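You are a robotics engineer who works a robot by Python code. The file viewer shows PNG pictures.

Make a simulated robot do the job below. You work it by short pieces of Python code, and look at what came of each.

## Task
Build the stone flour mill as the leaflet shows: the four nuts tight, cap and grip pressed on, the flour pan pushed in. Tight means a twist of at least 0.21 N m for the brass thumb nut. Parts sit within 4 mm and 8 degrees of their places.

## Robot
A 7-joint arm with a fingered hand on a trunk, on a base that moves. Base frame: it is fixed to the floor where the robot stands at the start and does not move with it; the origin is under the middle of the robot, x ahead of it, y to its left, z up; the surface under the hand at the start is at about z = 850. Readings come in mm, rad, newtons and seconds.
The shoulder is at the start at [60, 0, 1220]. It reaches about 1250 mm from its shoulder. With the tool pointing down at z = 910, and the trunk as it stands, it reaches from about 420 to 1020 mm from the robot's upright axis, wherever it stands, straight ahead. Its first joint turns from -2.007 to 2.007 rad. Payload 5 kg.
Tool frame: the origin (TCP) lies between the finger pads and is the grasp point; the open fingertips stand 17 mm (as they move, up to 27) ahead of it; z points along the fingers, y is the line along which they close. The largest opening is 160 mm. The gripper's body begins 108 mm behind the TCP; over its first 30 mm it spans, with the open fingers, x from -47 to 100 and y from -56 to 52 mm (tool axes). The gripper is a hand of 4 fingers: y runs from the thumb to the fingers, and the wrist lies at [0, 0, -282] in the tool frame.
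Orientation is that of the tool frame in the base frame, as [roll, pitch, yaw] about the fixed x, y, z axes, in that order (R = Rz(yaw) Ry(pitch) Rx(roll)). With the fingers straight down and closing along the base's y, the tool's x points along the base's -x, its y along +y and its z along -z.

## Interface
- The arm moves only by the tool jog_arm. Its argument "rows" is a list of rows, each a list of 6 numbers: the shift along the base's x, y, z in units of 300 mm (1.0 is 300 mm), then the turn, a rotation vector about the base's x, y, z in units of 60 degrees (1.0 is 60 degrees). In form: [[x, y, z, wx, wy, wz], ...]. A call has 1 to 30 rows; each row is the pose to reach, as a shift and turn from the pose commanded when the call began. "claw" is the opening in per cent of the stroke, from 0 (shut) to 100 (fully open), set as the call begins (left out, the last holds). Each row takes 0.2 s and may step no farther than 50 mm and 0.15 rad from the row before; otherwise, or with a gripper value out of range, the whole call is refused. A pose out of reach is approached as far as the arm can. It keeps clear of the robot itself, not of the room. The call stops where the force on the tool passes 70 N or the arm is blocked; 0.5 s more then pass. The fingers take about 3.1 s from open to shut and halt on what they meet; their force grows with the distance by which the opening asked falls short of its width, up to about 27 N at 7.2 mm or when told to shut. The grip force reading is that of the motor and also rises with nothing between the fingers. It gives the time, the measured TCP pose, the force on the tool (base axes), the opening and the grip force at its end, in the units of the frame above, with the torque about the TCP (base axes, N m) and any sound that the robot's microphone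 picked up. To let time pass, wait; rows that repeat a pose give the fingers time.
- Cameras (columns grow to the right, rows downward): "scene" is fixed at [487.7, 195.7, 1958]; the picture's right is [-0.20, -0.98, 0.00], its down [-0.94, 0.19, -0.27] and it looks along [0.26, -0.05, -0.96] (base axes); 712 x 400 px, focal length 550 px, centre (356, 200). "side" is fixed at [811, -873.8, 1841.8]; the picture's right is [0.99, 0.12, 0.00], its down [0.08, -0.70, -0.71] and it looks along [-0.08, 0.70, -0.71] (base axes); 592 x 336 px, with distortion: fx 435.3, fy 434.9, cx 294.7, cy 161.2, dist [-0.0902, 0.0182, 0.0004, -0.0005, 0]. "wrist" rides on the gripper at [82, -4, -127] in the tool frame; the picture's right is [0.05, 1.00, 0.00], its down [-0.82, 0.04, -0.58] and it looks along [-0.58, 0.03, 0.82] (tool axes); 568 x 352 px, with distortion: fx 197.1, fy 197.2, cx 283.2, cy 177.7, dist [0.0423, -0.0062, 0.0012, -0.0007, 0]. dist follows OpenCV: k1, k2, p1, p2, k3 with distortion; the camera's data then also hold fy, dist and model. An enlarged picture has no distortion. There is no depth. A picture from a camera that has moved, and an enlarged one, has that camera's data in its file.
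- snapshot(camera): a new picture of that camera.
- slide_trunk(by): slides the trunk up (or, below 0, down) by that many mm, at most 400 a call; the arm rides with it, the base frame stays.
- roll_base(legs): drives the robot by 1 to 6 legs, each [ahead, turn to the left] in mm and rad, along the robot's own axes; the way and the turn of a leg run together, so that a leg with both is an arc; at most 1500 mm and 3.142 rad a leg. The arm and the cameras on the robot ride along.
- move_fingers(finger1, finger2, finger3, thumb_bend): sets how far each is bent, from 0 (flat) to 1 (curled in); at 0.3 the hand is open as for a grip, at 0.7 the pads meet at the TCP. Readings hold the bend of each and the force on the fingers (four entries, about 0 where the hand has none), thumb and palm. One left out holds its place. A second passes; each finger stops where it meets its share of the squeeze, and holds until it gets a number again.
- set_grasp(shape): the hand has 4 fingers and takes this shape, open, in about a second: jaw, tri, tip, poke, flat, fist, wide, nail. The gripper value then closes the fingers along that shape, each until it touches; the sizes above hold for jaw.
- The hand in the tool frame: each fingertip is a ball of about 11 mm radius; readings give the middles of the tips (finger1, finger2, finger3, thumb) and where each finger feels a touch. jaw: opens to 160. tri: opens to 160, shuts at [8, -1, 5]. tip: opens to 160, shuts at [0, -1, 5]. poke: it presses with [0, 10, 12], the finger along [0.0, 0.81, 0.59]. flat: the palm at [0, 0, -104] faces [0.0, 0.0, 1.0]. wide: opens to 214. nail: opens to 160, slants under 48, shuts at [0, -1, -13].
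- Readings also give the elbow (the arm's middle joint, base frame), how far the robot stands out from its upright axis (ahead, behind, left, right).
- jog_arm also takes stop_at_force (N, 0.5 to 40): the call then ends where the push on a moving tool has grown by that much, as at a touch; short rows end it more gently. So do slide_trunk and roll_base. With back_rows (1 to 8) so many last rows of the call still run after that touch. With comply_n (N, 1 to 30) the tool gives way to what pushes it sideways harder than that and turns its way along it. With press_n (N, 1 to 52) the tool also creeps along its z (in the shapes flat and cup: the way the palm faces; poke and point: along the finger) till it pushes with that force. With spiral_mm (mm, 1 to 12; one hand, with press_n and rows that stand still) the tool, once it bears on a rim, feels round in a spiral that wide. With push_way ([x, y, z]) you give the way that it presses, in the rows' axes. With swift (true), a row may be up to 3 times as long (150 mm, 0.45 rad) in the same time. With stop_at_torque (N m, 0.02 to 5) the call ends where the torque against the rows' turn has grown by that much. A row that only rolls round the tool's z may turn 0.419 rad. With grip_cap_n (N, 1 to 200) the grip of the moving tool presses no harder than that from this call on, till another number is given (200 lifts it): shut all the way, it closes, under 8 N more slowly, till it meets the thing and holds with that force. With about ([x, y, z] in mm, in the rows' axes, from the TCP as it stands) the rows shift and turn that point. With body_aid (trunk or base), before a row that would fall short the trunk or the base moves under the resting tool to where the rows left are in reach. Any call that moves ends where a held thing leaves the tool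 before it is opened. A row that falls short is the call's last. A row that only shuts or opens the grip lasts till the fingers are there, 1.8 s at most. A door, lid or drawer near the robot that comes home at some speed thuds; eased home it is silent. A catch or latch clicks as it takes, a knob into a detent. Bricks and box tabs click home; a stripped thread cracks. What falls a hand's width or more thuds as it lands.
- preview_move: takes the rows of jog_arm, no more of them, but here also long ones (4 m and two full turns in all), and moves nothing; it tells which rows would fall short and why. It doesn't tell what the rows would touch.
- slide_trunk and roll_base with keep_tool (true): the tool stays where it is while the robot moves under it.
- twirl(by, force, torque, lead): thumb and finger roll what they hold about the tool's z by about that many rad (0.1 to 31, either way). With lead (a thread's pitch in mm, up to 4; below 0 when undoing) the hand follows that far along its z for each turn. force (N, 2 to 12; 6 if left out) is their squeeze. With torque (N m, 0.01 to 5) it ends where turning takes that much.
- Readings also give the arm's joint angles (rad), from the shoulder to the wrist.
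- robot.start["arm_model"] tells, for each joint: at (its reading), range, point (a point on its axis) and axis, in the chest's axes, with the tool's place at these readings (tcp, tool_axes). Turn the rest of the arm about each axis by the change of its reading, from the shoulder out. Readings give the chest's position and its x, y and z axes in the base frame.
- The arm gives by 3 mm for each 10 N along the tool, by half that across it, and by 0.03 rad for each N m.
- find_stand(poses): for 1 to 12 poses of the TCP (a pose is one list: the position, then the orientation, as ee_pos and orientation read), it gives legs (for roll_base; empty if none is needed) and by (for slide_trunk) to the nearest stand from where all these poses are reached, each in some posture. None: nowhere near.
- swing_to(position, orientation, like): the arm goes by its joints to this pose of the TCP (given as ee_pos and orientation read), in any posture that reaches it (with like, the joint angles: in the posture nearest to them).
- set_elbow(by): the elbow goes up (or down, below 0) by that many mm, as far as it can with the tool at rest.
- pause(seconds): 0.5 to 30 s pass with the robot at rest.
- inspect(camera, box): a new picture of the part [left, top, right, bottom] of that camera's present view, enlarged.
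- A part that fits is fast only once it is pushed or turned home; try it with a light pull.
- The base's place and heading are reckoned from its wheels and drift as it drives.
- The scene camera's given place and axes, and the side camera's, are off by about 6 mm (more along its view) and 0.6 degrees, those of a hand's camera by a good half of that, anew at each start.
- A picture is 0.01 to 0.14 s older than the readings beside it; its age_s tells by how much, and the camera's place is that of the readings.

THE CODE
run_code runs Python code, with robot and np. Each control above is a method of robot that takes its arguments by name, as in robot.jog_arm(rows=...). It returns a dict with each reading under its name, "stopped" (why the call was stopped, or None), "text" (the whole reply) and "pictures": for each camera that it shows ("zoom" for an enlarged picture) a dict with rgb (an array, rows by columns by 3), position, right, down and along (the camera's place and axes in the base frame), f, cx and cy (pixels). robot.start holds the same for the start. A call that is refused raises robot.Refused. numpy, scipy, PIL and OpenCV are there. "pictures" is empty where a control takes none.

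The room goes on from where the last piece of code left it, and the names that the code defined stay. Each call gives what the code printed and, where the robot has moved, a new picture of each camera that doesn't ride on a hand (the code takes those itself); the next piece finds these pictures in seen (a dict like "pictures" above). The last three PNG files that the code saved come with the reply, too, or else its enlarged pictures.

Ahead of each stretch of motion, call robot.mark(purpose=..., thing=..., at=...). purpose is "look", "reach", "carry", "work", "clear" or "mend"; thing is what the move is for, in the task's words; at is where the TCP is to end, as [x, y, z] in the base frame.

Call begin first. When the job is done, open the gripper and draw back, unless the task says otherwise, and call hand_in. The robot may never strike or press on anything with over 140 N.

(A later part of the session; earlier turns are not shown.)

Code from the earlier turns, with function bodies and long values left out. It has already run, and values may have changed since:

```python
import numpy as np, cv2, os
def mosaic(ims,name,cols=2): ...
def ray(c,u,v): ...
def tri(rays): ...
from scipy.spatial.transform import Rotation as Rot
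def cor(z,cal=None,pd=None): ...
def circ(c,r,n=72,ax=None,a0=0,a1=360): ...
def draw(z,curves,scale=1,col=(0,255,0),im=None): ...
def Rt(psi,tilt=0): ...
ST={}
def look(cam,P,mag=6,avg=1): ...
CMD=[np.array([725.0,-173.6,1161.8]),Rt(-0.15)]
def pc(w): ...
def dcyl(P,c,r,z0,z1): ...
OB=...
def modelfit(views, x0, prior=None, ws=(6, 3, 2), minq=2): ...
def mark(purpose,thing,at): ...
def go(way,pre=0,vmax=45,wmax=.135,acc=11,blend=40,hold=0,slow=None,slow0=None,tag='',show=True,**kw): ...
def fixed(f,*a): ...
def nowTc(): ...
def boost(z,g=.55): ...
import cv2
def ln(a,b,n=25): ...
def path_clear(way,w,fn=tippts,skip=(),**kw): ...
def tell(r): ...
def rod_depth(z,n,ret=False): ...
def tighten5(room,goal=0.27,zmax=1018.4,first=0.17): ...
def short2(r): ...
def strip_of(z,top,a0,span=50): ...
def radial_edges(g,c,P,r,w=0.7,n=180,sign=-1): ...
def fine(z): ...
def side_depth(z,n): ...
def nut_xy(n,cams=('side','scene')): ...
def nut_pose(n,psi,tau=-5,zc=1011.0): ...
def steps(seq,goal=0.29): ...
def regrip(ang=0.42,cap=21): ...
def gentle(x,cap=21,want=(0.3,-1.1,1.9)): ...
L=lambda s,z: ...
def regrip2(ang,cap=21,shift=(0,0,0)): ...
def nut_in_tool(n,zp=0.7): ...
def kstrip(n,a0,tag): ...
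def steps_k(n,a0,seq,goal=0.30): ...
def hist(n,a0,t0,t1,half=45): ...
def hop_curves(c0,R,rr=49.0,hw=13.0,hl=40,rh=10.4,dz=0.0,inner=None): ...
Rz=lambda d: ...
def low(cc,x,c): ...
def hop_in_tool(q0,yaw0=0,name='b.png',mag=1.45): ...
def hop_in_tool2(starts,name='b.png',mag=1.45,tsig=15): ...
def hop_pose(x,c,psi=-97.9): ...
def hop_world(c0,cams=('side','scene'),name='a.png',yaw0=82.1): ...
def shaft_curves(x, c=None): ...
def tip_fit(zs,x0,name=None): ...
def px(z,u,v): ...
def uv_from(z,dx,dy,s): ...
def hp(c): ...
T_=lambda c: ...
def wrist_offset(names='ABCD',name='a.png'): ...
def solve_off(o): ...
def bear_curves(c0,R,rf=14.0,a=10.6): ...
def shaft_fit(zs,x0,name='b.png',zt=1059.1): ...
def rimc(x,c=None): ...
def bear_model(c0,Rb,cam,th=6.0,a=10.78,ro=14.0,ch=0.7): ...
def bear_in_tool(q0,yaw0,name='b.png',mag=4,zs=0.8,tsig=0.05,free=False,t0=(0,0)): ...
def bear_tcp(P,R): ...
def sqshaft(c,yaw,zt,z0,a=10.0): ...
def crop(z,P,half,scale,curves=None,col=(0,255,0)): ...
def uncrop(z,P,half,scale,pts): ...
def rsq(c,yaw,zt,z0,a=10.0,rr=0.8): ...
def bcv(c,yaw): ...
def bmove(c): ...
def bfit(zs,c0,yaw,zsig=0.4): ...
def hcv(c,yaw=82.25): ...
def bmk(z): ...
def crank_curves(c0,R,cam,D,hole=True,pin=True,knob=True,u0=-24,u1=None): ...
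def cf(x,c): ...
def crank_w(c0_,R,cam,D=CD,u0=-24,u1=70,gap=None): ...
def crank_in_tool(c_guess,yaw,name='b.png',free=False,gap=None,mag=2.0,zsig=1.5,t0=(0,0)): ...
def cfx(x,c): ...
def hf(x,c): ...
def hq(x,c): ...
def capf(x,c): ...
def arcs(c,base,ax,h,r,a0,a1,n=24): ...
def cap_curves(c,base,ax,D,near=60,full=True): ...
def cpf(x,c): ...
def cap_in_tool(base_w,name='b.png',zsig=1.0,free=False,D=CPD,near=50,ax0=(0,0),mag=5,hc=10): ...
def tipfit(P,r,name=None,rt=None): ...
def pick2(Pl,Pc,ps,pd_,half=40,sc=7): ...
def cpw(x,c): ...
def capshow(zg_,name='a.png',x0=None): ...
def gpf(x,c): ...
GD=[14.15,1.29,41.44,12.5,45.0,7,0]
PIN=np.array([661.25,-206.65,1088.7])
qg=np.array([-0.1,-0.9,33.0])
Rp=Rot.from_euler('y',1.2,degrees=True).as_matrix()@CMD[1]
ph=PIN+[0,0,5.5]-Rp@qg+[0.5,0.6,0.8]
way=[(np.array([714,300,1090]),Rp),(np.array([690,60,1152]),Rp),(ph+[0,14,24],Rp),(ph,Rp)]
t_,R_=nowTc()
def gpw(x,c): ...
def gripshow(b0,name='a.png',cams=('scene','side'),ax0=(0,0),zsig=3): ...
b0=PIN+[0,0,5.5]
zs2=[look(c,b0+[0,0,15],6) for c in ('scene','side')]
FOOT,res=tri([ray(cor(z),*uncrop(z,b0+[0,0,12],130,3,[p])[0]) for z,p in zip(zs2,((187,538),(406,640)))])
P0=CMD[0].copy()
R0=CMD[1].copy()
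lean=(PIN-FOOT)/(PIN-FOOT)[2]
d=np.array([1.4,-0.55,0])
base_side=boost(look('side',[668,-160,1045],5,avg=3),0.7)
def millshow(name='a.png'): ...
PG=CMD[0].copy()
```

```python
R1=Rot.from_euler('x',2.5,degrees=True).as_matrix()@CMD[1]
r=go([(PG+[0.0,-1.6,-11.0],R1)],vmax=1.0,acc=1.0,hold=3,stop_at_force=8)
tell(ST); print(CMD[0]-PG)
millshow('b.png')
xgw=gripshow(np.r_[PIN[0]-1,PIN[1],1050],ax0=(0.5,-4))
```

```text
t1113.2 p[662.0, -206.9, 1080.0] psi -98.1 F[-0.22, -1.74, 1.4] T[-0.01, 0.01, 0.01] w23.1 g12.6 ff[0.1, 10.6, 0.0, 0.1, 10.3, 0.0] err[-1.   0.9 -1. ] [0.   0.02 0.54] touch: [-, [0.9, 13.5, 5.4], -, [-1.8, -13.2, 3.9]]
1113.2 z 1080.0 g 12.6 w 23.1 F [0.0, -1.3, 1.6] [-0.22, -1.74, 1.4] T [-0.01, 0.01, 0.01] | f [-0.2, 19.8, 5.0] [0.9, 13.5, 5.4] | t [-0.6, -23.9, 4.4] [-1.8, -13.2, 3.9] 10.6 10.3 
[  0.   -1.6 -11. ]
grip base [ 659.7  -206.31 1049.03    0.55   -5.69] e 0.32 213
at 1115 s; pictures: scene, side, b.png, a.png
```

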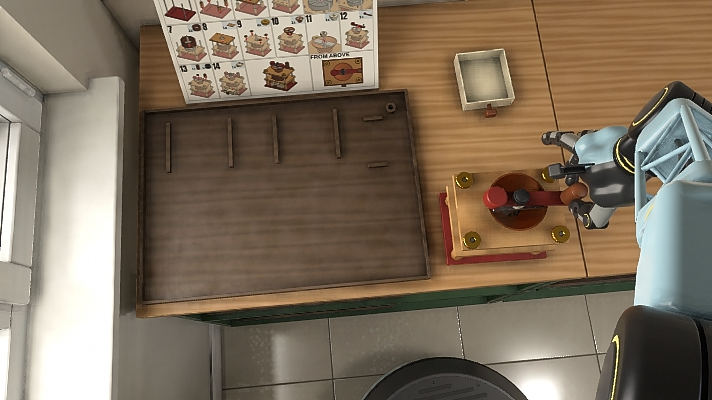

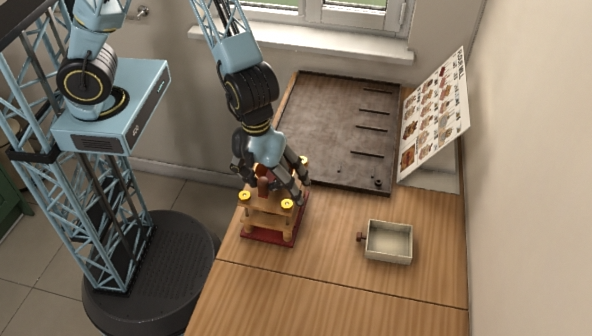

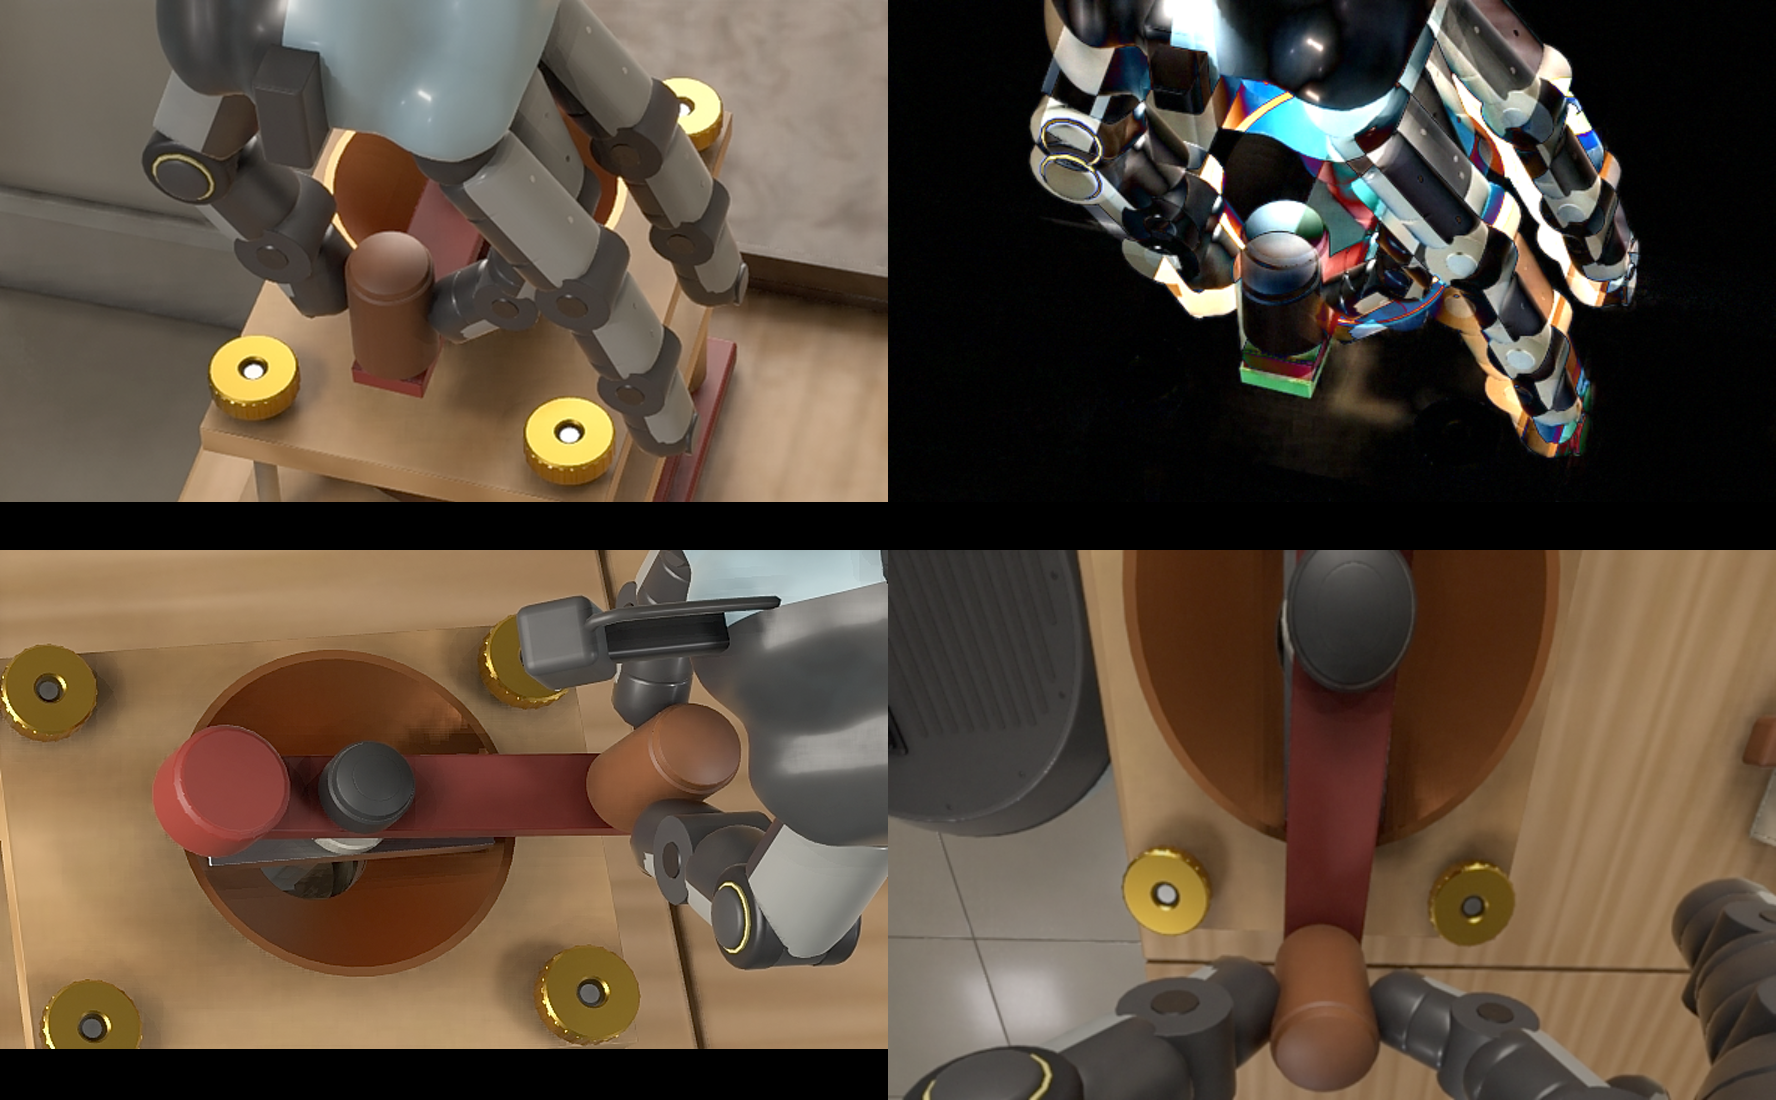

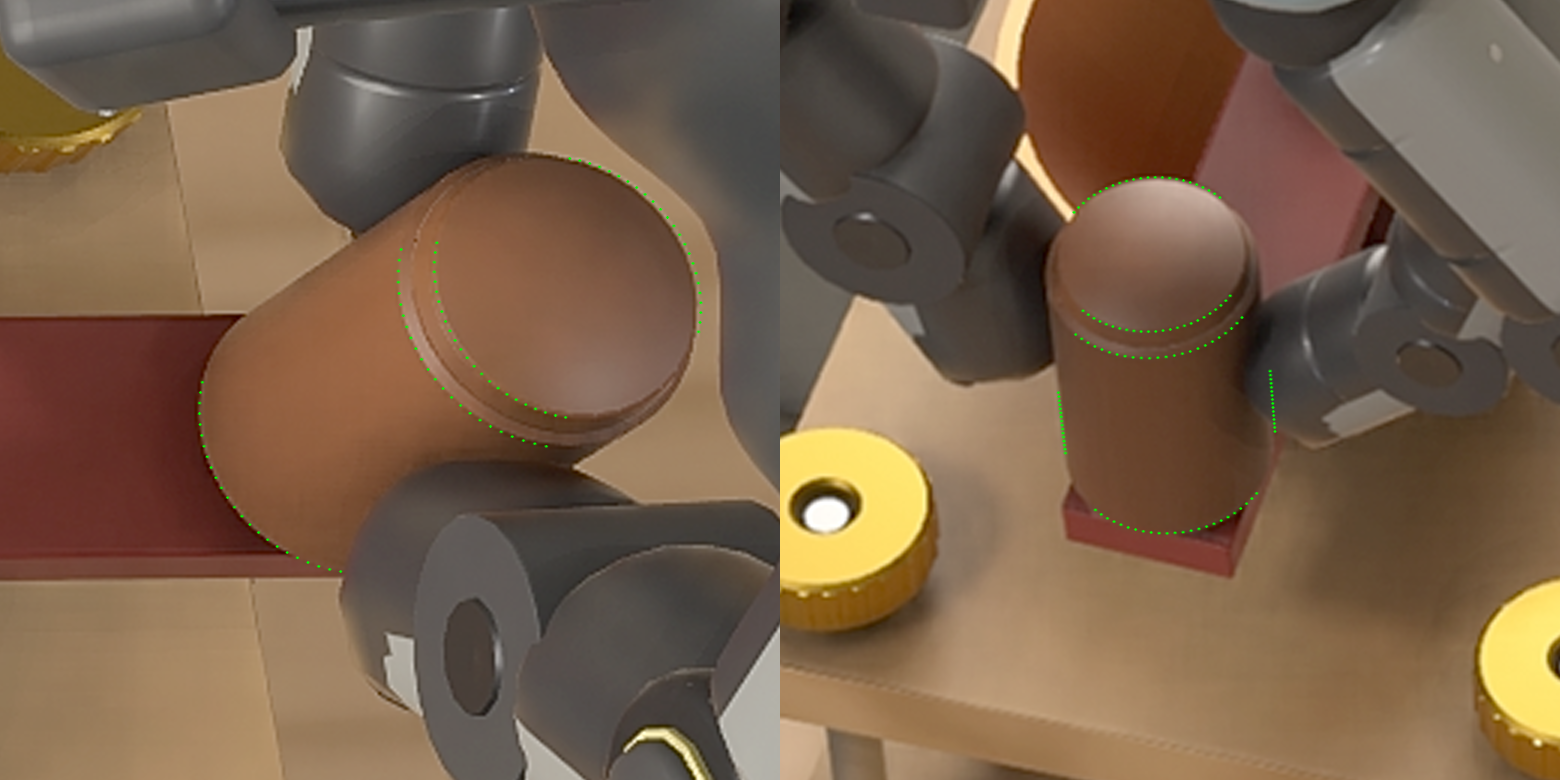

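```python
R1=Rot.from_euler('x',2.0,degrees=True).as_matrix()@CMD[1]
r=go([(PG+[0.2,-3.2,-16.5],R1)],vmax=1.0,acc=1.0,hold=3,stop_at_force=7)
tell(ST); print(CMD[0]-PG)
millshow('b.png')
xgw=gripshow(np.r_[PIN[0]-1,PIN[1],1045],ax0=(0.5,-8))
```

```text
t1121.0 p[663.0, -207.6, 1073.8] psi -98.1 F[0.02, -1.47, 3.02] T[0.0, 0.03, -0.01] w23.2 g12.9 ff[0.0, 11.1, 0.1, 0.0, 10.9, 0.0] err[-0.2  1.8 -1.7] [-0.09  0.02  0.56] touch: [-, [1.0, 13.2, 4.4], -, [-1.5, -13.8, 4.4]] | heard: snap
1121.0 z 1073.8 g 12.9 w 23.2 F [-0.3, -1.5, 3.0] [0.02, -1.47, 3.02] T [0.0, 0.03, -0.01] | f [-0.2, 19.8, 5.0] [1.0, 13.2, 4.4] | t [0.0, -24.3, 3.1] [-1.5, -13.8, 4.4] 11.1 10.9 
[  0.2  -3.2 -16.5]
grip base [ 661.1  -207.08 1045.15    0.06   -8.89] e 0.29 207
at 1123 s; pictures: scene, side, b.png, a.png
```

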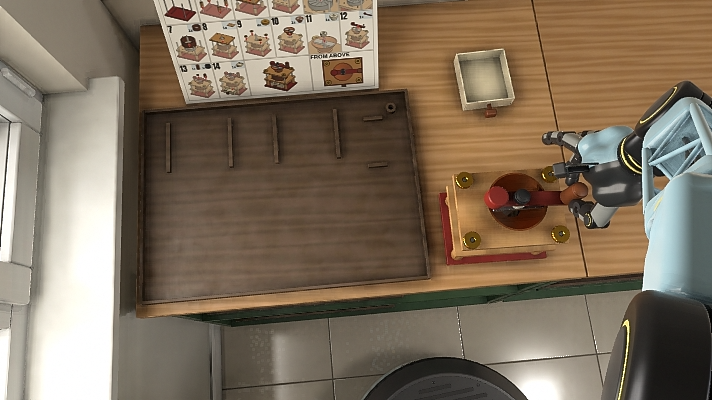

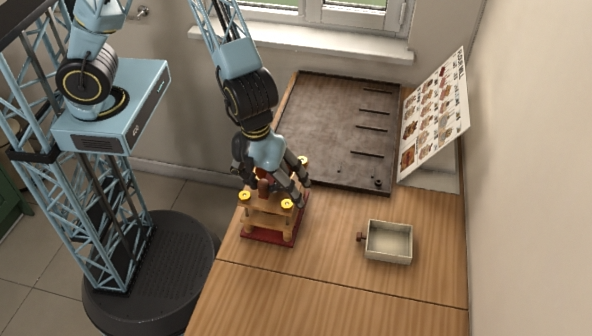

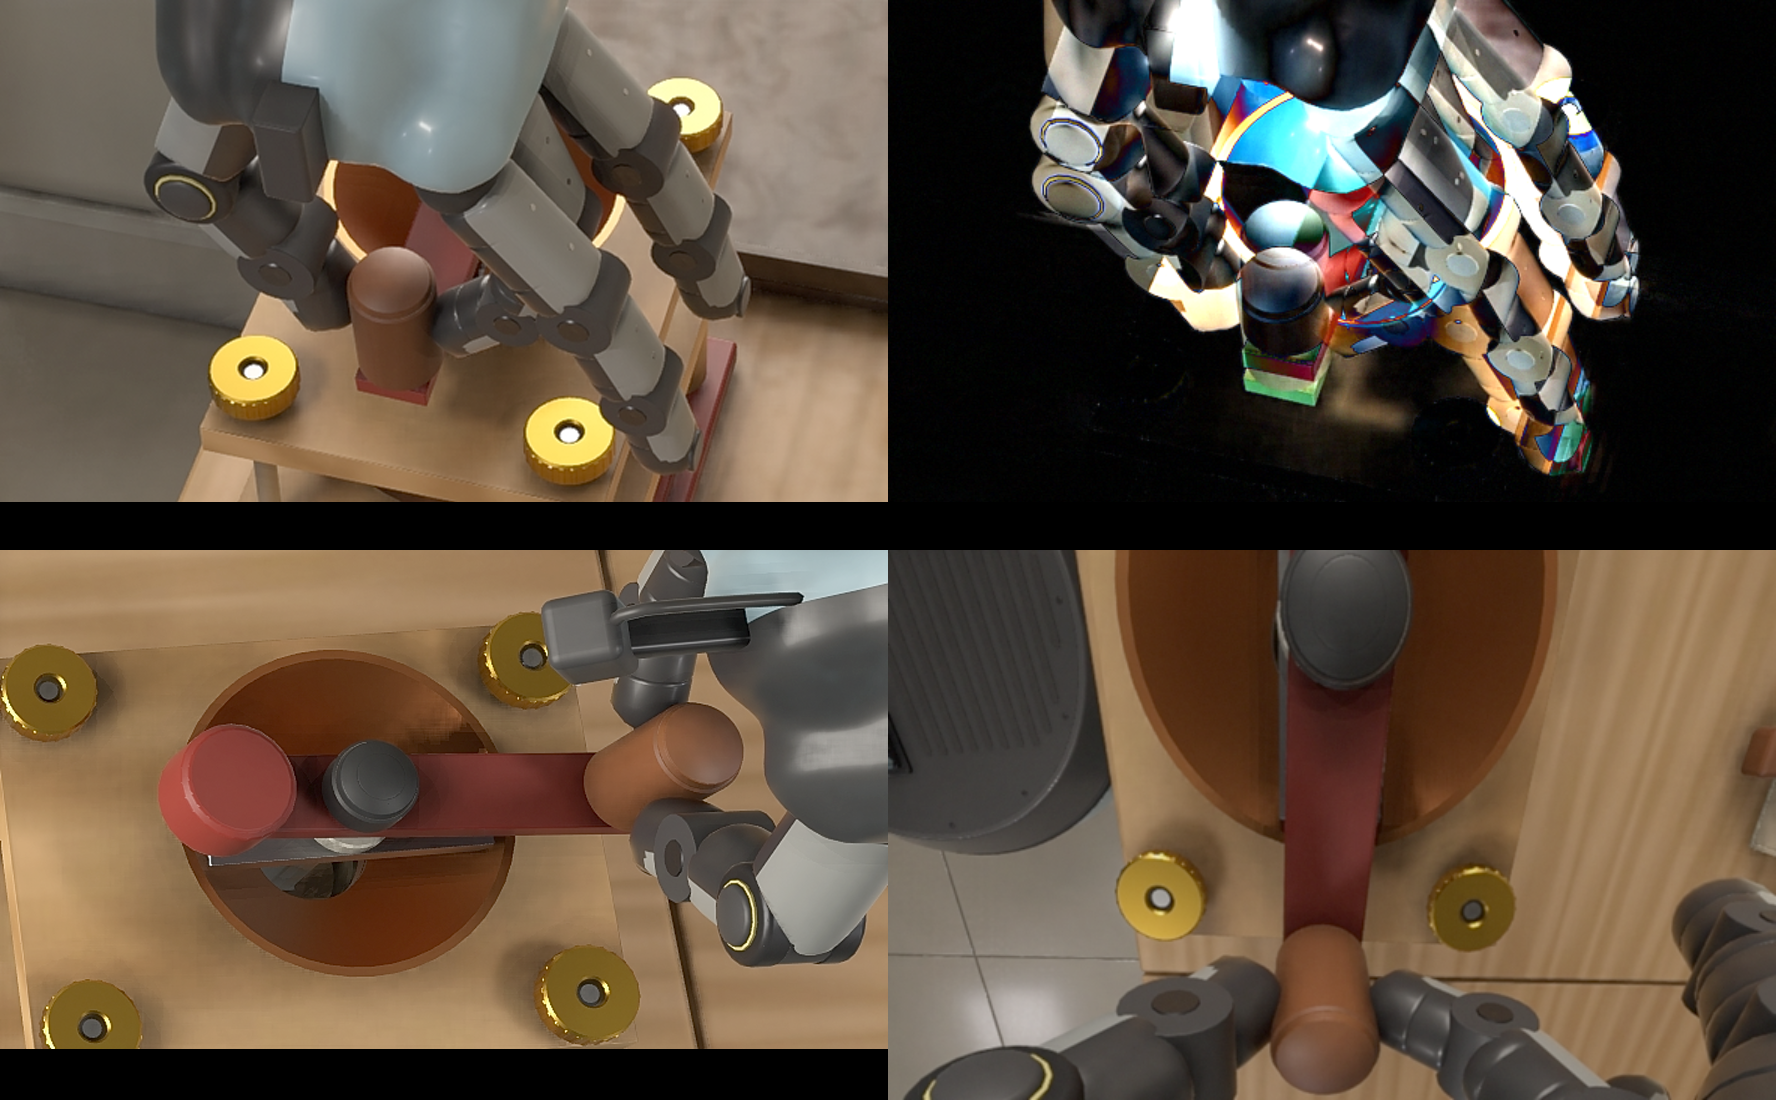

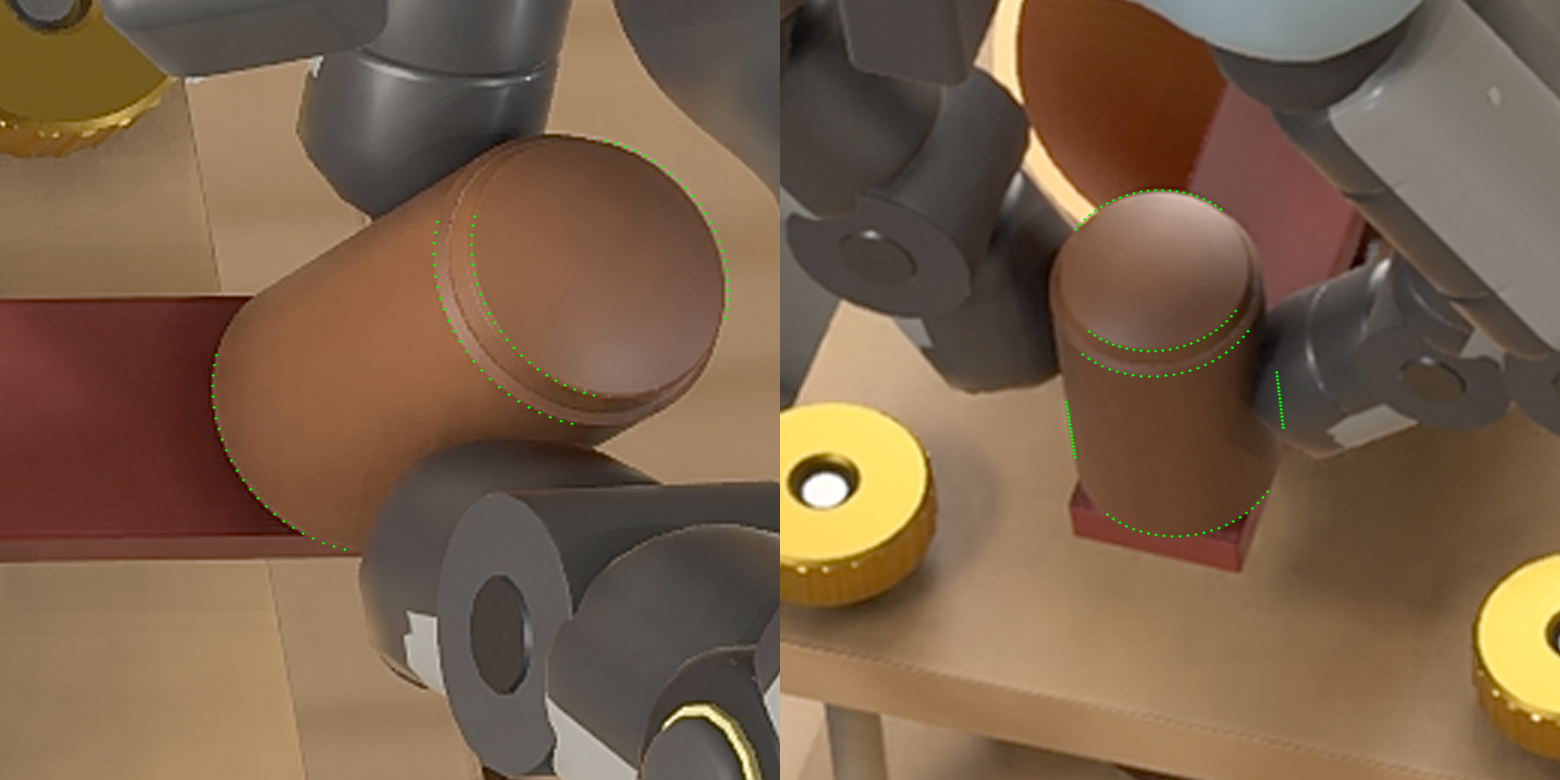

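```python
Rl=Rot.from_euler('x',-1.0,degrees=True).as_matrix()@Rp
r=go([(PG+[0.3,0.3,-2.0],Rp),(PG+[0.5,1.8,2.2],Rl)],vmax=2.6,acc=1.5,blend=1,hold=3,stop_at_force=7)
tell(ST); print(CMD[0]-PG)
millshow('b.png')
xgw=gripshow(np.r_[PIN[0],PIN[1],1061],ax0=(0.5,2))
```

```text
t1127.3 p[664.3, -202.6, 1093.0] psi -98.0 F[0.18, 0.67, -1.3] T[-0.03, 0.0, 0.0] w21.7 g12.7 ff[0.0, 9.9, 0.0, 0.0, 9.7, 0.1] err[ 0.8  1.8 -1.2] [0.17 0.23 0.59] touch: [-, [1.5, 12.9, 6.2], -, [-0.6, -11.9, 4.0]]
1127.3 z 1093.0 g 12.7 w 21.7 F [-0.5, 0.9, -1.6] [0.18, 0.67, -1.3] T [-0.03, 0.0, 0.0] | f [-0.2, 19.8, 5.0] [1.5, 12.9, 6.2] | t [0.3, -22.9, 2.7] [-0.6, -11.9, 4.0] 9.9 9.7 
[0.5 1.8 2.2]
grip base [ 661.18 -207.6  1062.26    1.61    3.27] e 0.29 191
at 1127 s; pictures: scene, side, b.png, a.png
```

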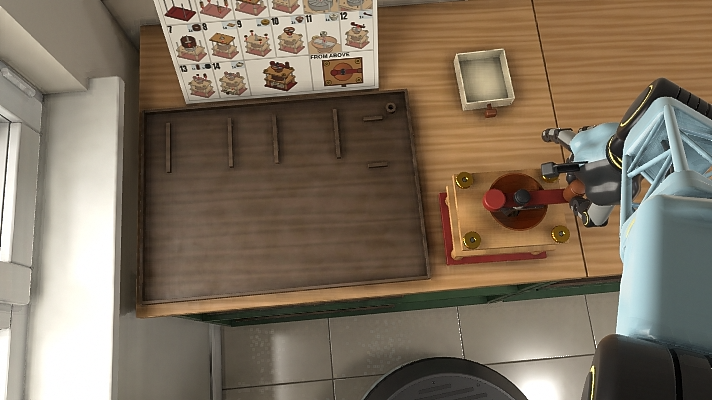

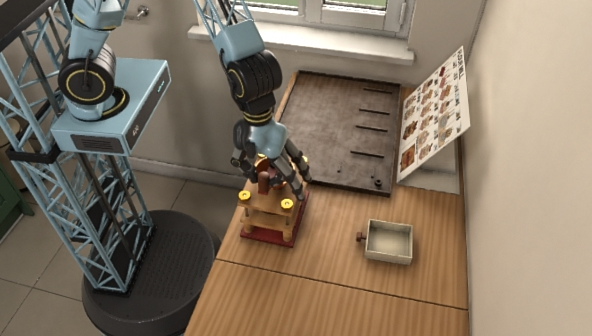

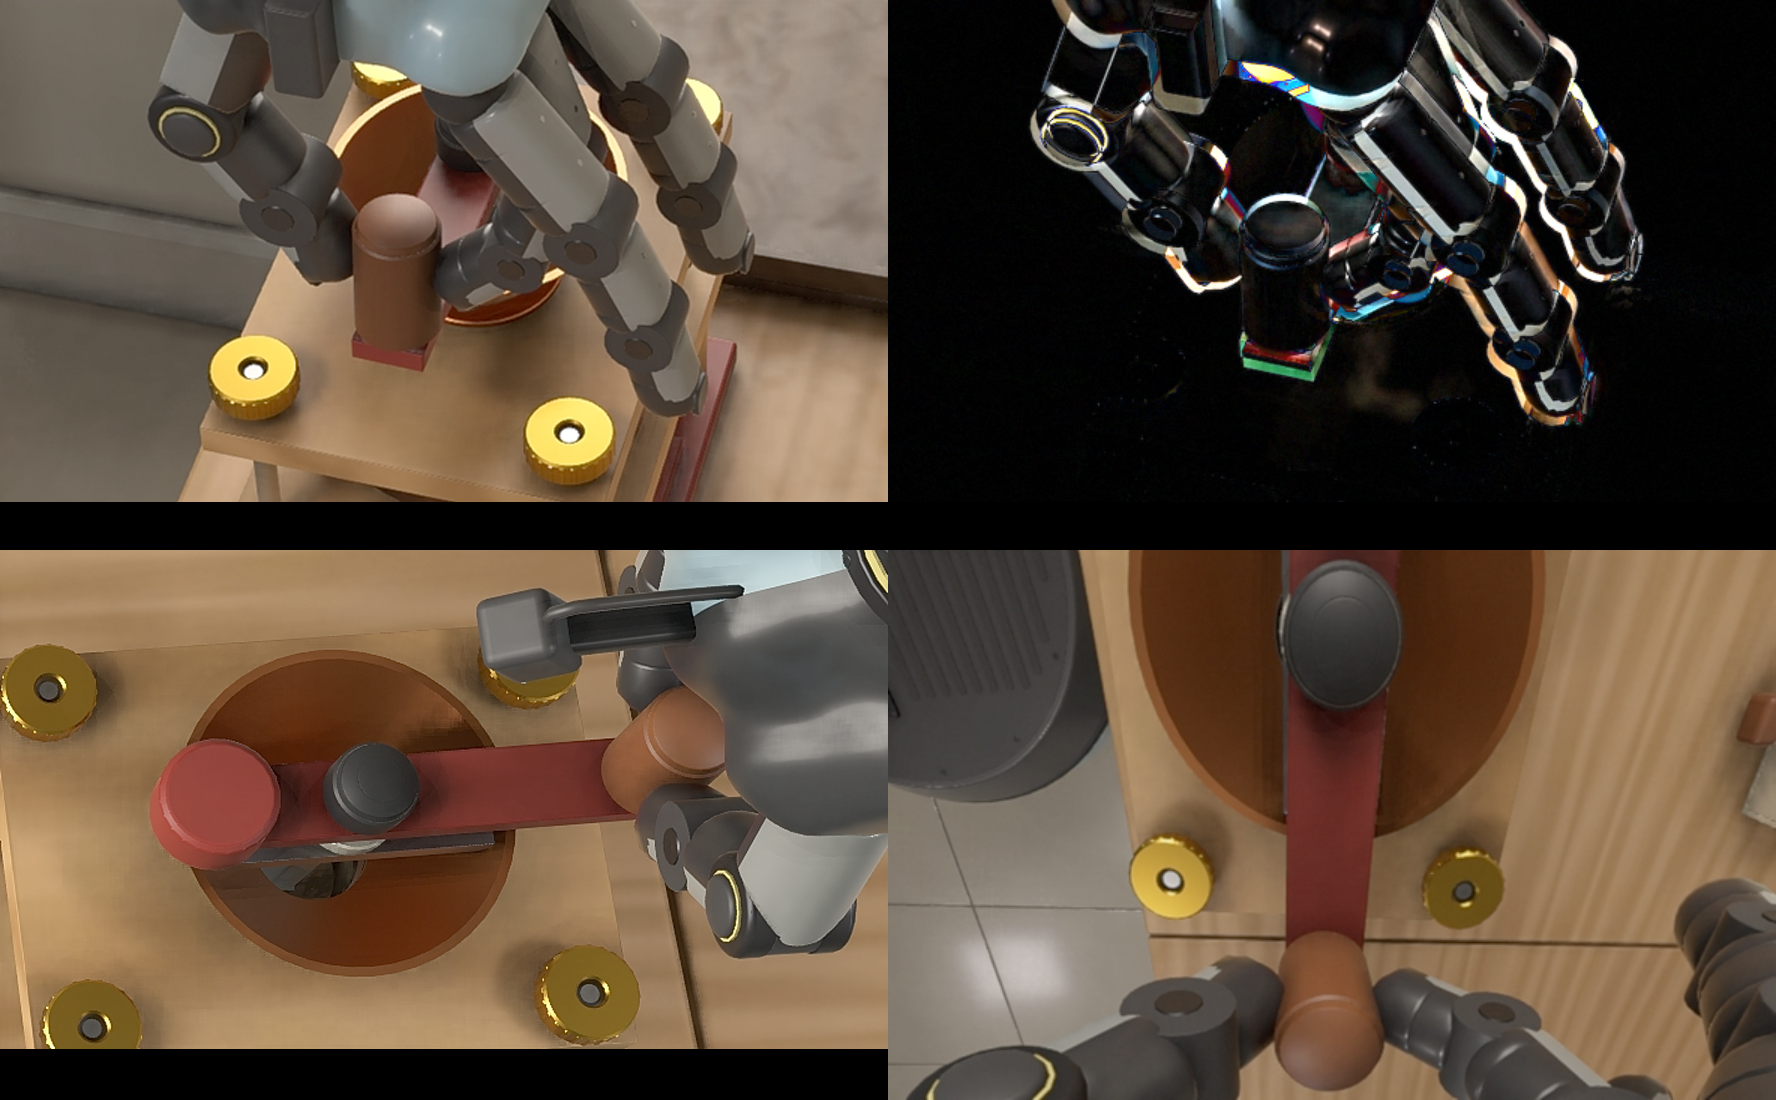

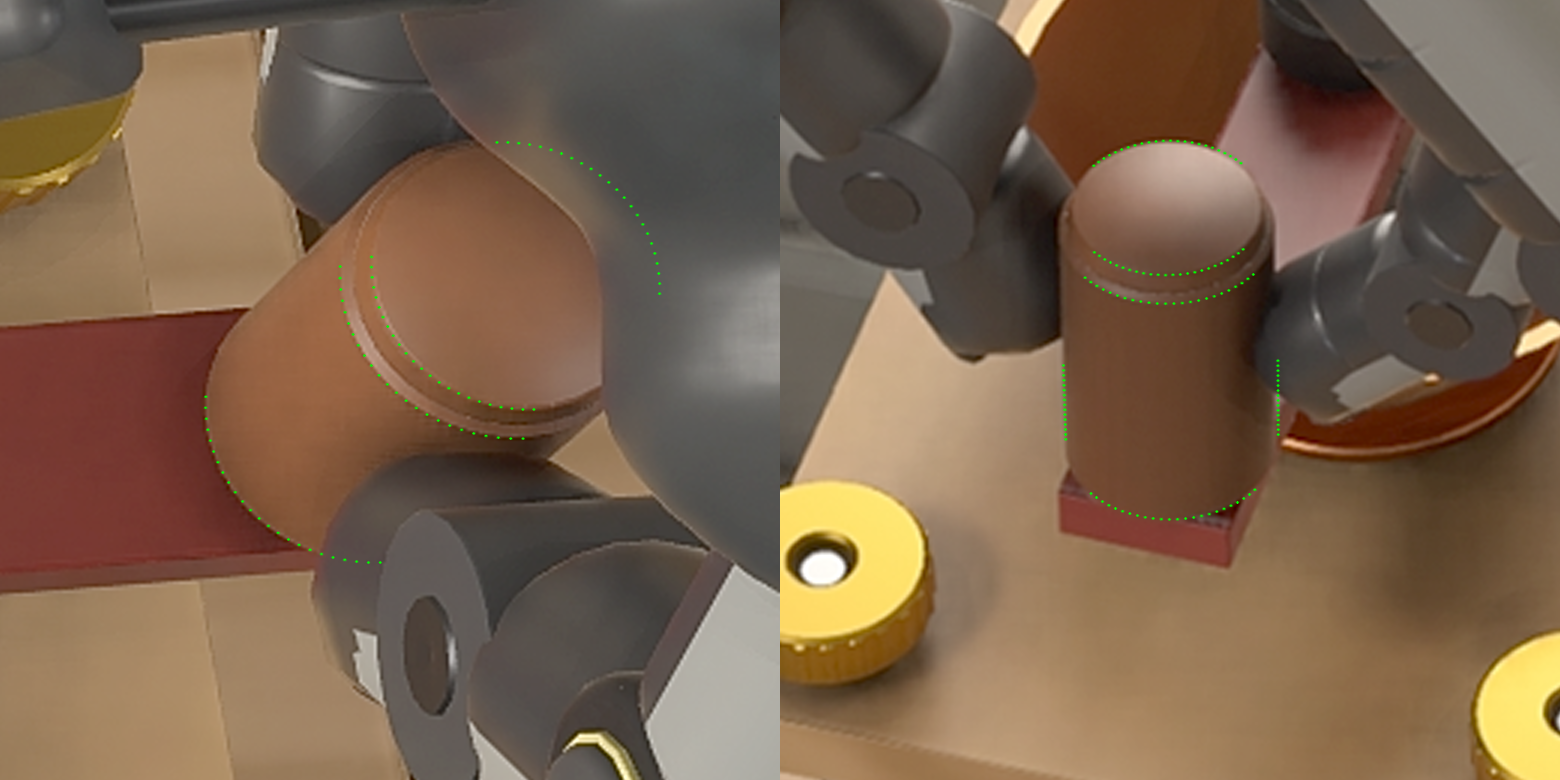

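```python
r=go([(PG+[0.2,0.2,-2.6],Rp)],vmax=1.5,acc=1.0,hold=1,show=False); tell(ST)
mark('clear','grip',CMD[0]+[0,0,50])
r=go([(CMD[0]+[0,0,0.2],CMD[1].copy())],hold=2,claw=pc(46),show=False); tell(ST)
r=go([(CMD[0]+[0,0,48],CMD[1].copy())],vmax=20,acc=8,hold=0,show=False); tell(ST)
xgw=gripshow(np.r_[PIN[0],PIN[1],1057],ax0=(0.5,0),name='b.png')
xcw=capshow(1059)
```

```text
1128.6 z 1087.2 g 13.8 w 21.7 F [0.6, -0.4, -0.8] [0.18, 0.67, -1.3] T [-0.03, -0.03, -0.03] | f [-0.2, 19.8, 5.0] [1.6, 12.2, 5.5] | t [0.3, -22.9, 2.7] [-1.3, -13.1, 4.4] 10.1 9.9 
1130.7 z 1088.4 g 0.1 w 45.6 F [0.9, 0.0, -1.3] [0.01, -0.09, 0.18] T [0.01, 0.0, 0.0] | f [0.4, 33.0, 6.7] [1.6, 12.2, 5.5] | t [-0.5, -36.3, 4.0] [-1.3, -13.1, 4.4] 0.0 0.0 
1132.1 z 1136.6 g 0.1 w 45.6 F [-1.1, -0.3, -0.4] [0.01, -0.09, 0.18] T [0.03, -0.03, -0.02] | f [0.4, 33.0, 6.7] [1.6, 12.2, 5.5] | t [-0.5, -36.3, 4.0] [-1.3, -13.1, 4.4] 0.1 0.1 
grip base [ 661.08 -208.2  1056.05    0.09   -0.11] e 0.43 213
cap base [ 672.85 -123.99 1058.18    0.84    0.49] e 0.26 173
at 1132 s; pictures: scene, side, b.png, a.png
```

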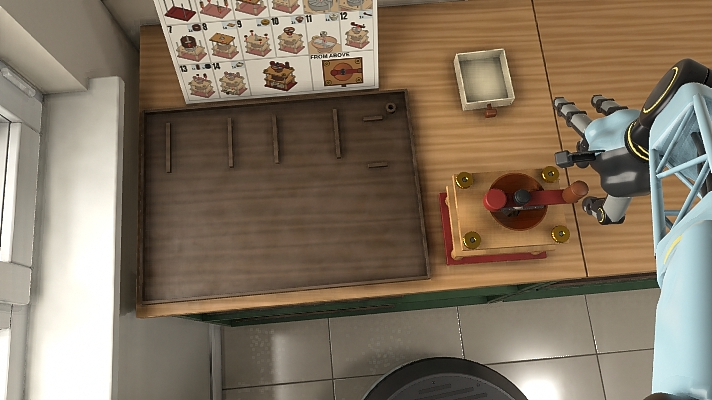

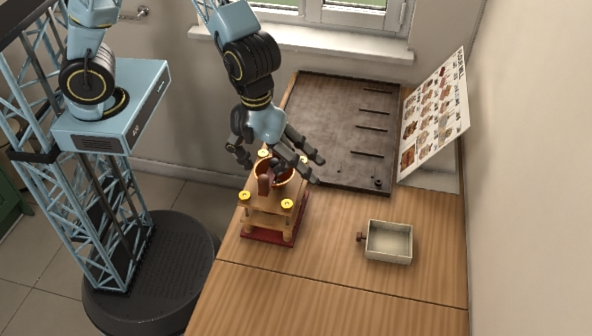

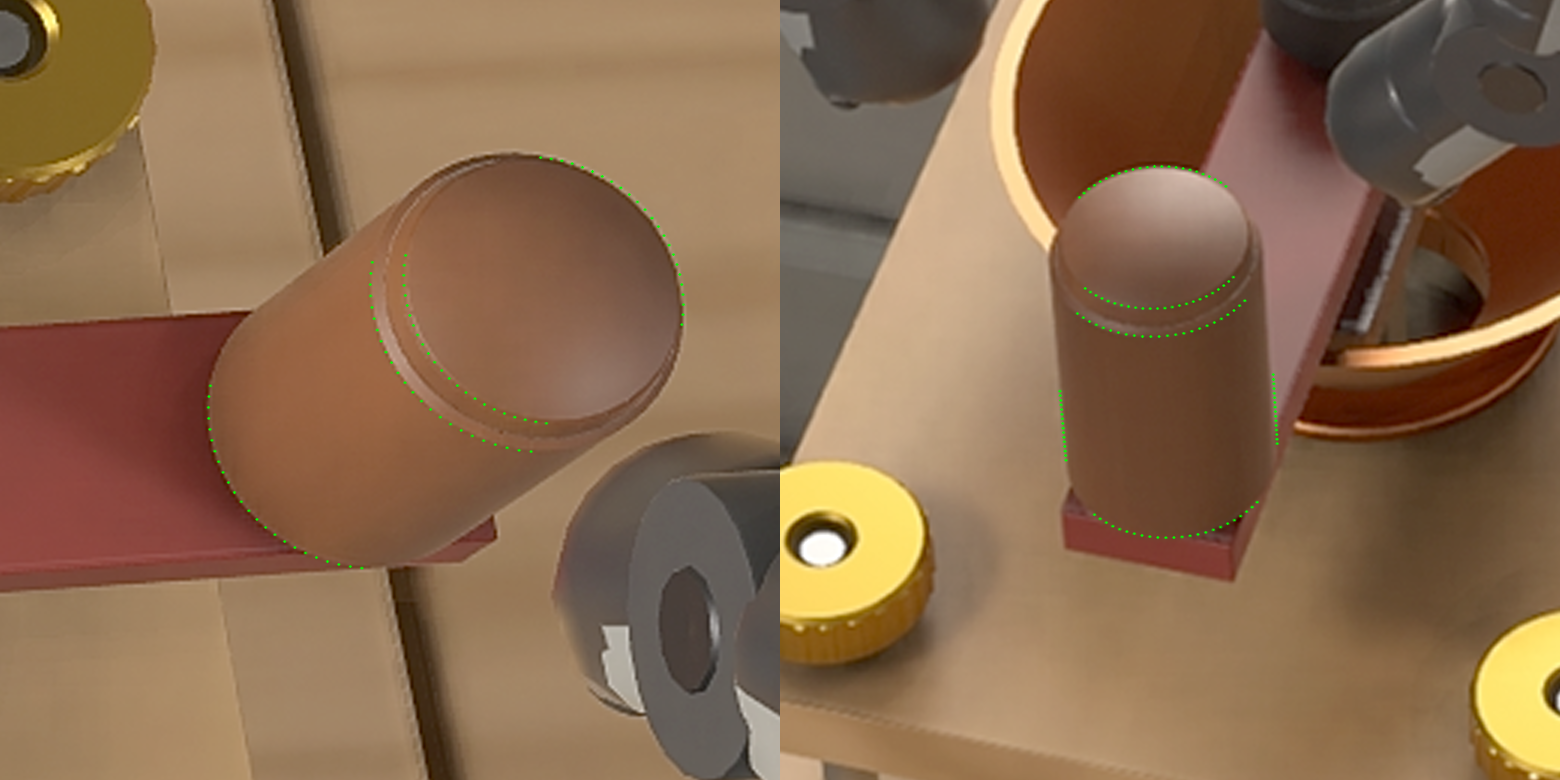

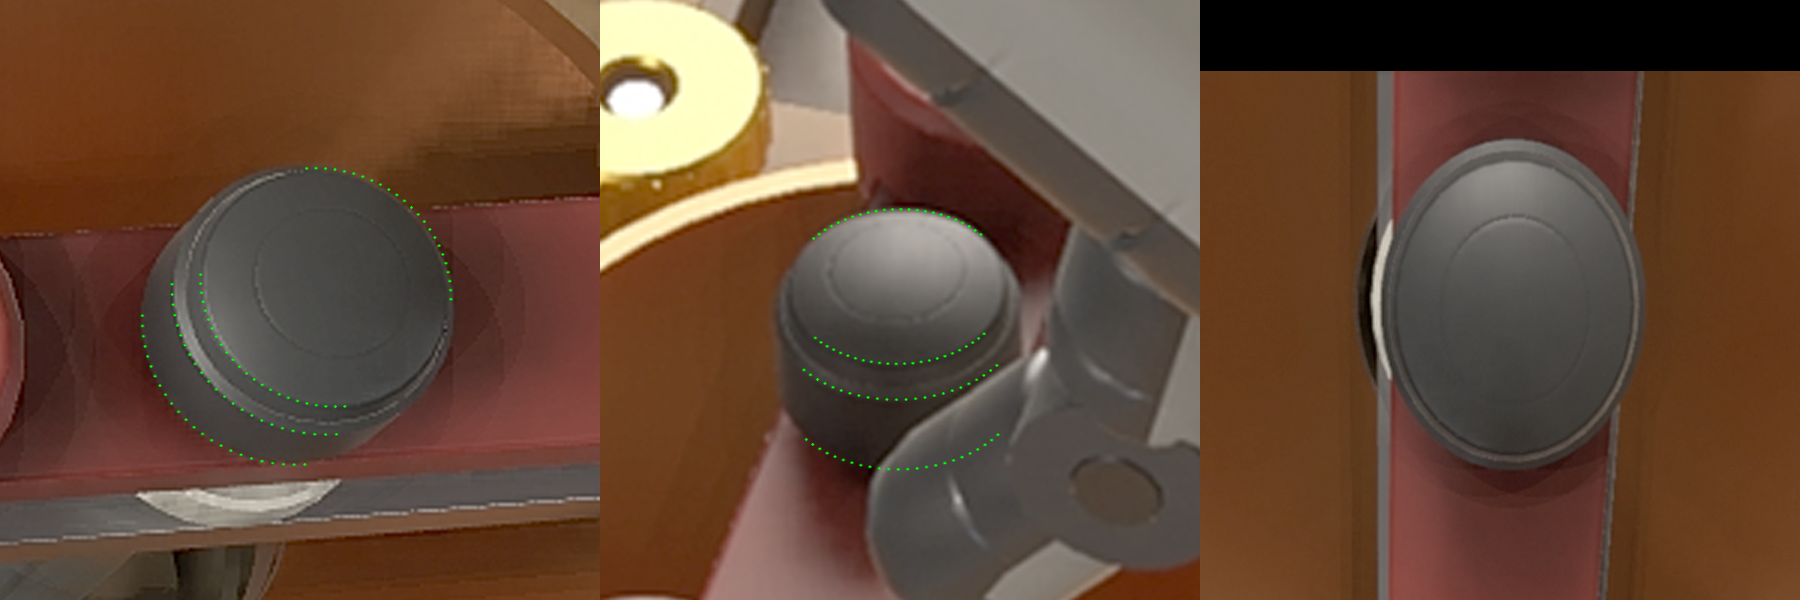

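```python
OB['gripOn']=fixed(dcyl,np.array([661.1,-208.2]),14.2,1056,1103.5); OB.pop('cpin',None)
OB['capOn']=fixed(dcyl,np.array([672.85,-124.0]),13.2,1058,1076)
Rc2=Rt(-98.6)
tc2=np.array([672.85,-124.0,1058.2])-Rc2@[0,0.6,17.2]+[0.6,-0.4,0.8]
way=[(tc2+[-2,-14,50],Rc2),(tc2+[0,0,25],Rc2),(tc2,Rc2)]
path_clear(way,38,vmax=25,acc=6,blend=20)
mark('mend','cap',tc2)
r=go(way,vmax=25,acc=6,blend=20,hold=1,claw=pc(38)); tell(ST)
xq,qc2=cap_in_tool([672.85,-124.0,1058.2],mag=4)
# hopper centre now
zh=[boost(look('scene',[672,-123,1035],5.5,avg=3),0.7),boost(look('side',[672,-123,1035],6,avg=3),0.7)]
def hf2(x,c):
    rng=((95,250),) if c['cam']=='scene' else ((185,235),(290,335))
    return [circ([x[0],x[1],x[2]],r_,n=40,a0=a0,a1=a1) for r_ in(52,49.07) for a0,a1 in rng]
xh,e,k=modelfit([(z,hf2) for z in zh],[672.3,-123.2,1040.2],ws=(5,3,2)); print('hopper',xh,e,k)
mosaic([draw(z,hf2(xh,cor(z)),scale=1.3) for z in zh],'a.png')
```

```text
8 {'gripOn': (19.6, 0, [664.0, -200.0, 1137.0]), 'capOn': (3.9, 1, [673.0, -124.0, 1082.0]), 'shaft': (9.8, 0, [673.0, -124.0, 1076.0]), 'crank': (9.4, 1, [673.0, -124.0, 1076.0]), 'knob': (25.9, 1, [673.0, -124.0, 1076.0]), 'hopper': (15.4, 1, [673.0, -124.0, 1076.0])}
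 t1134.3 p[673.0, -123.8, 1074.2] psi -98.0 F[-0.2, 0.9, 0.0] T[0.0, -0.03, 0.0] w37.0 g0.2 ff[0.0, 0.0, 0.0, 0.1, 0.0, 0.1] err[ 0.1  0.5 -2. ] [-0.11  0.04  0.65] 
1134.3 z 1074.2 g 0.2 w 37.0 F [-0.2, 0.9, 0.0] [0.01, -0.09, 0.18] T [0.0, -0.03, 0.0] | f [0.4, 29.0, 6.0] [1.6, 12.2, 5.5] | t [0.1, -31.6, 3.7] [-1.3, -13.1, 4.4] 0.0 0.0 
base world [ 674.15 -123.53 1056.02    0.01   -0.83] e 0.25 98 in tool [ 0.41  0.97 17.99] tcp [ 673.1 -123.8 1074. ]
hopper [ 672.79 -123.28 1040.4 ] 0.2804655557451537 195
at 1134 s; pictures: scene, side, b.png, a.png
```

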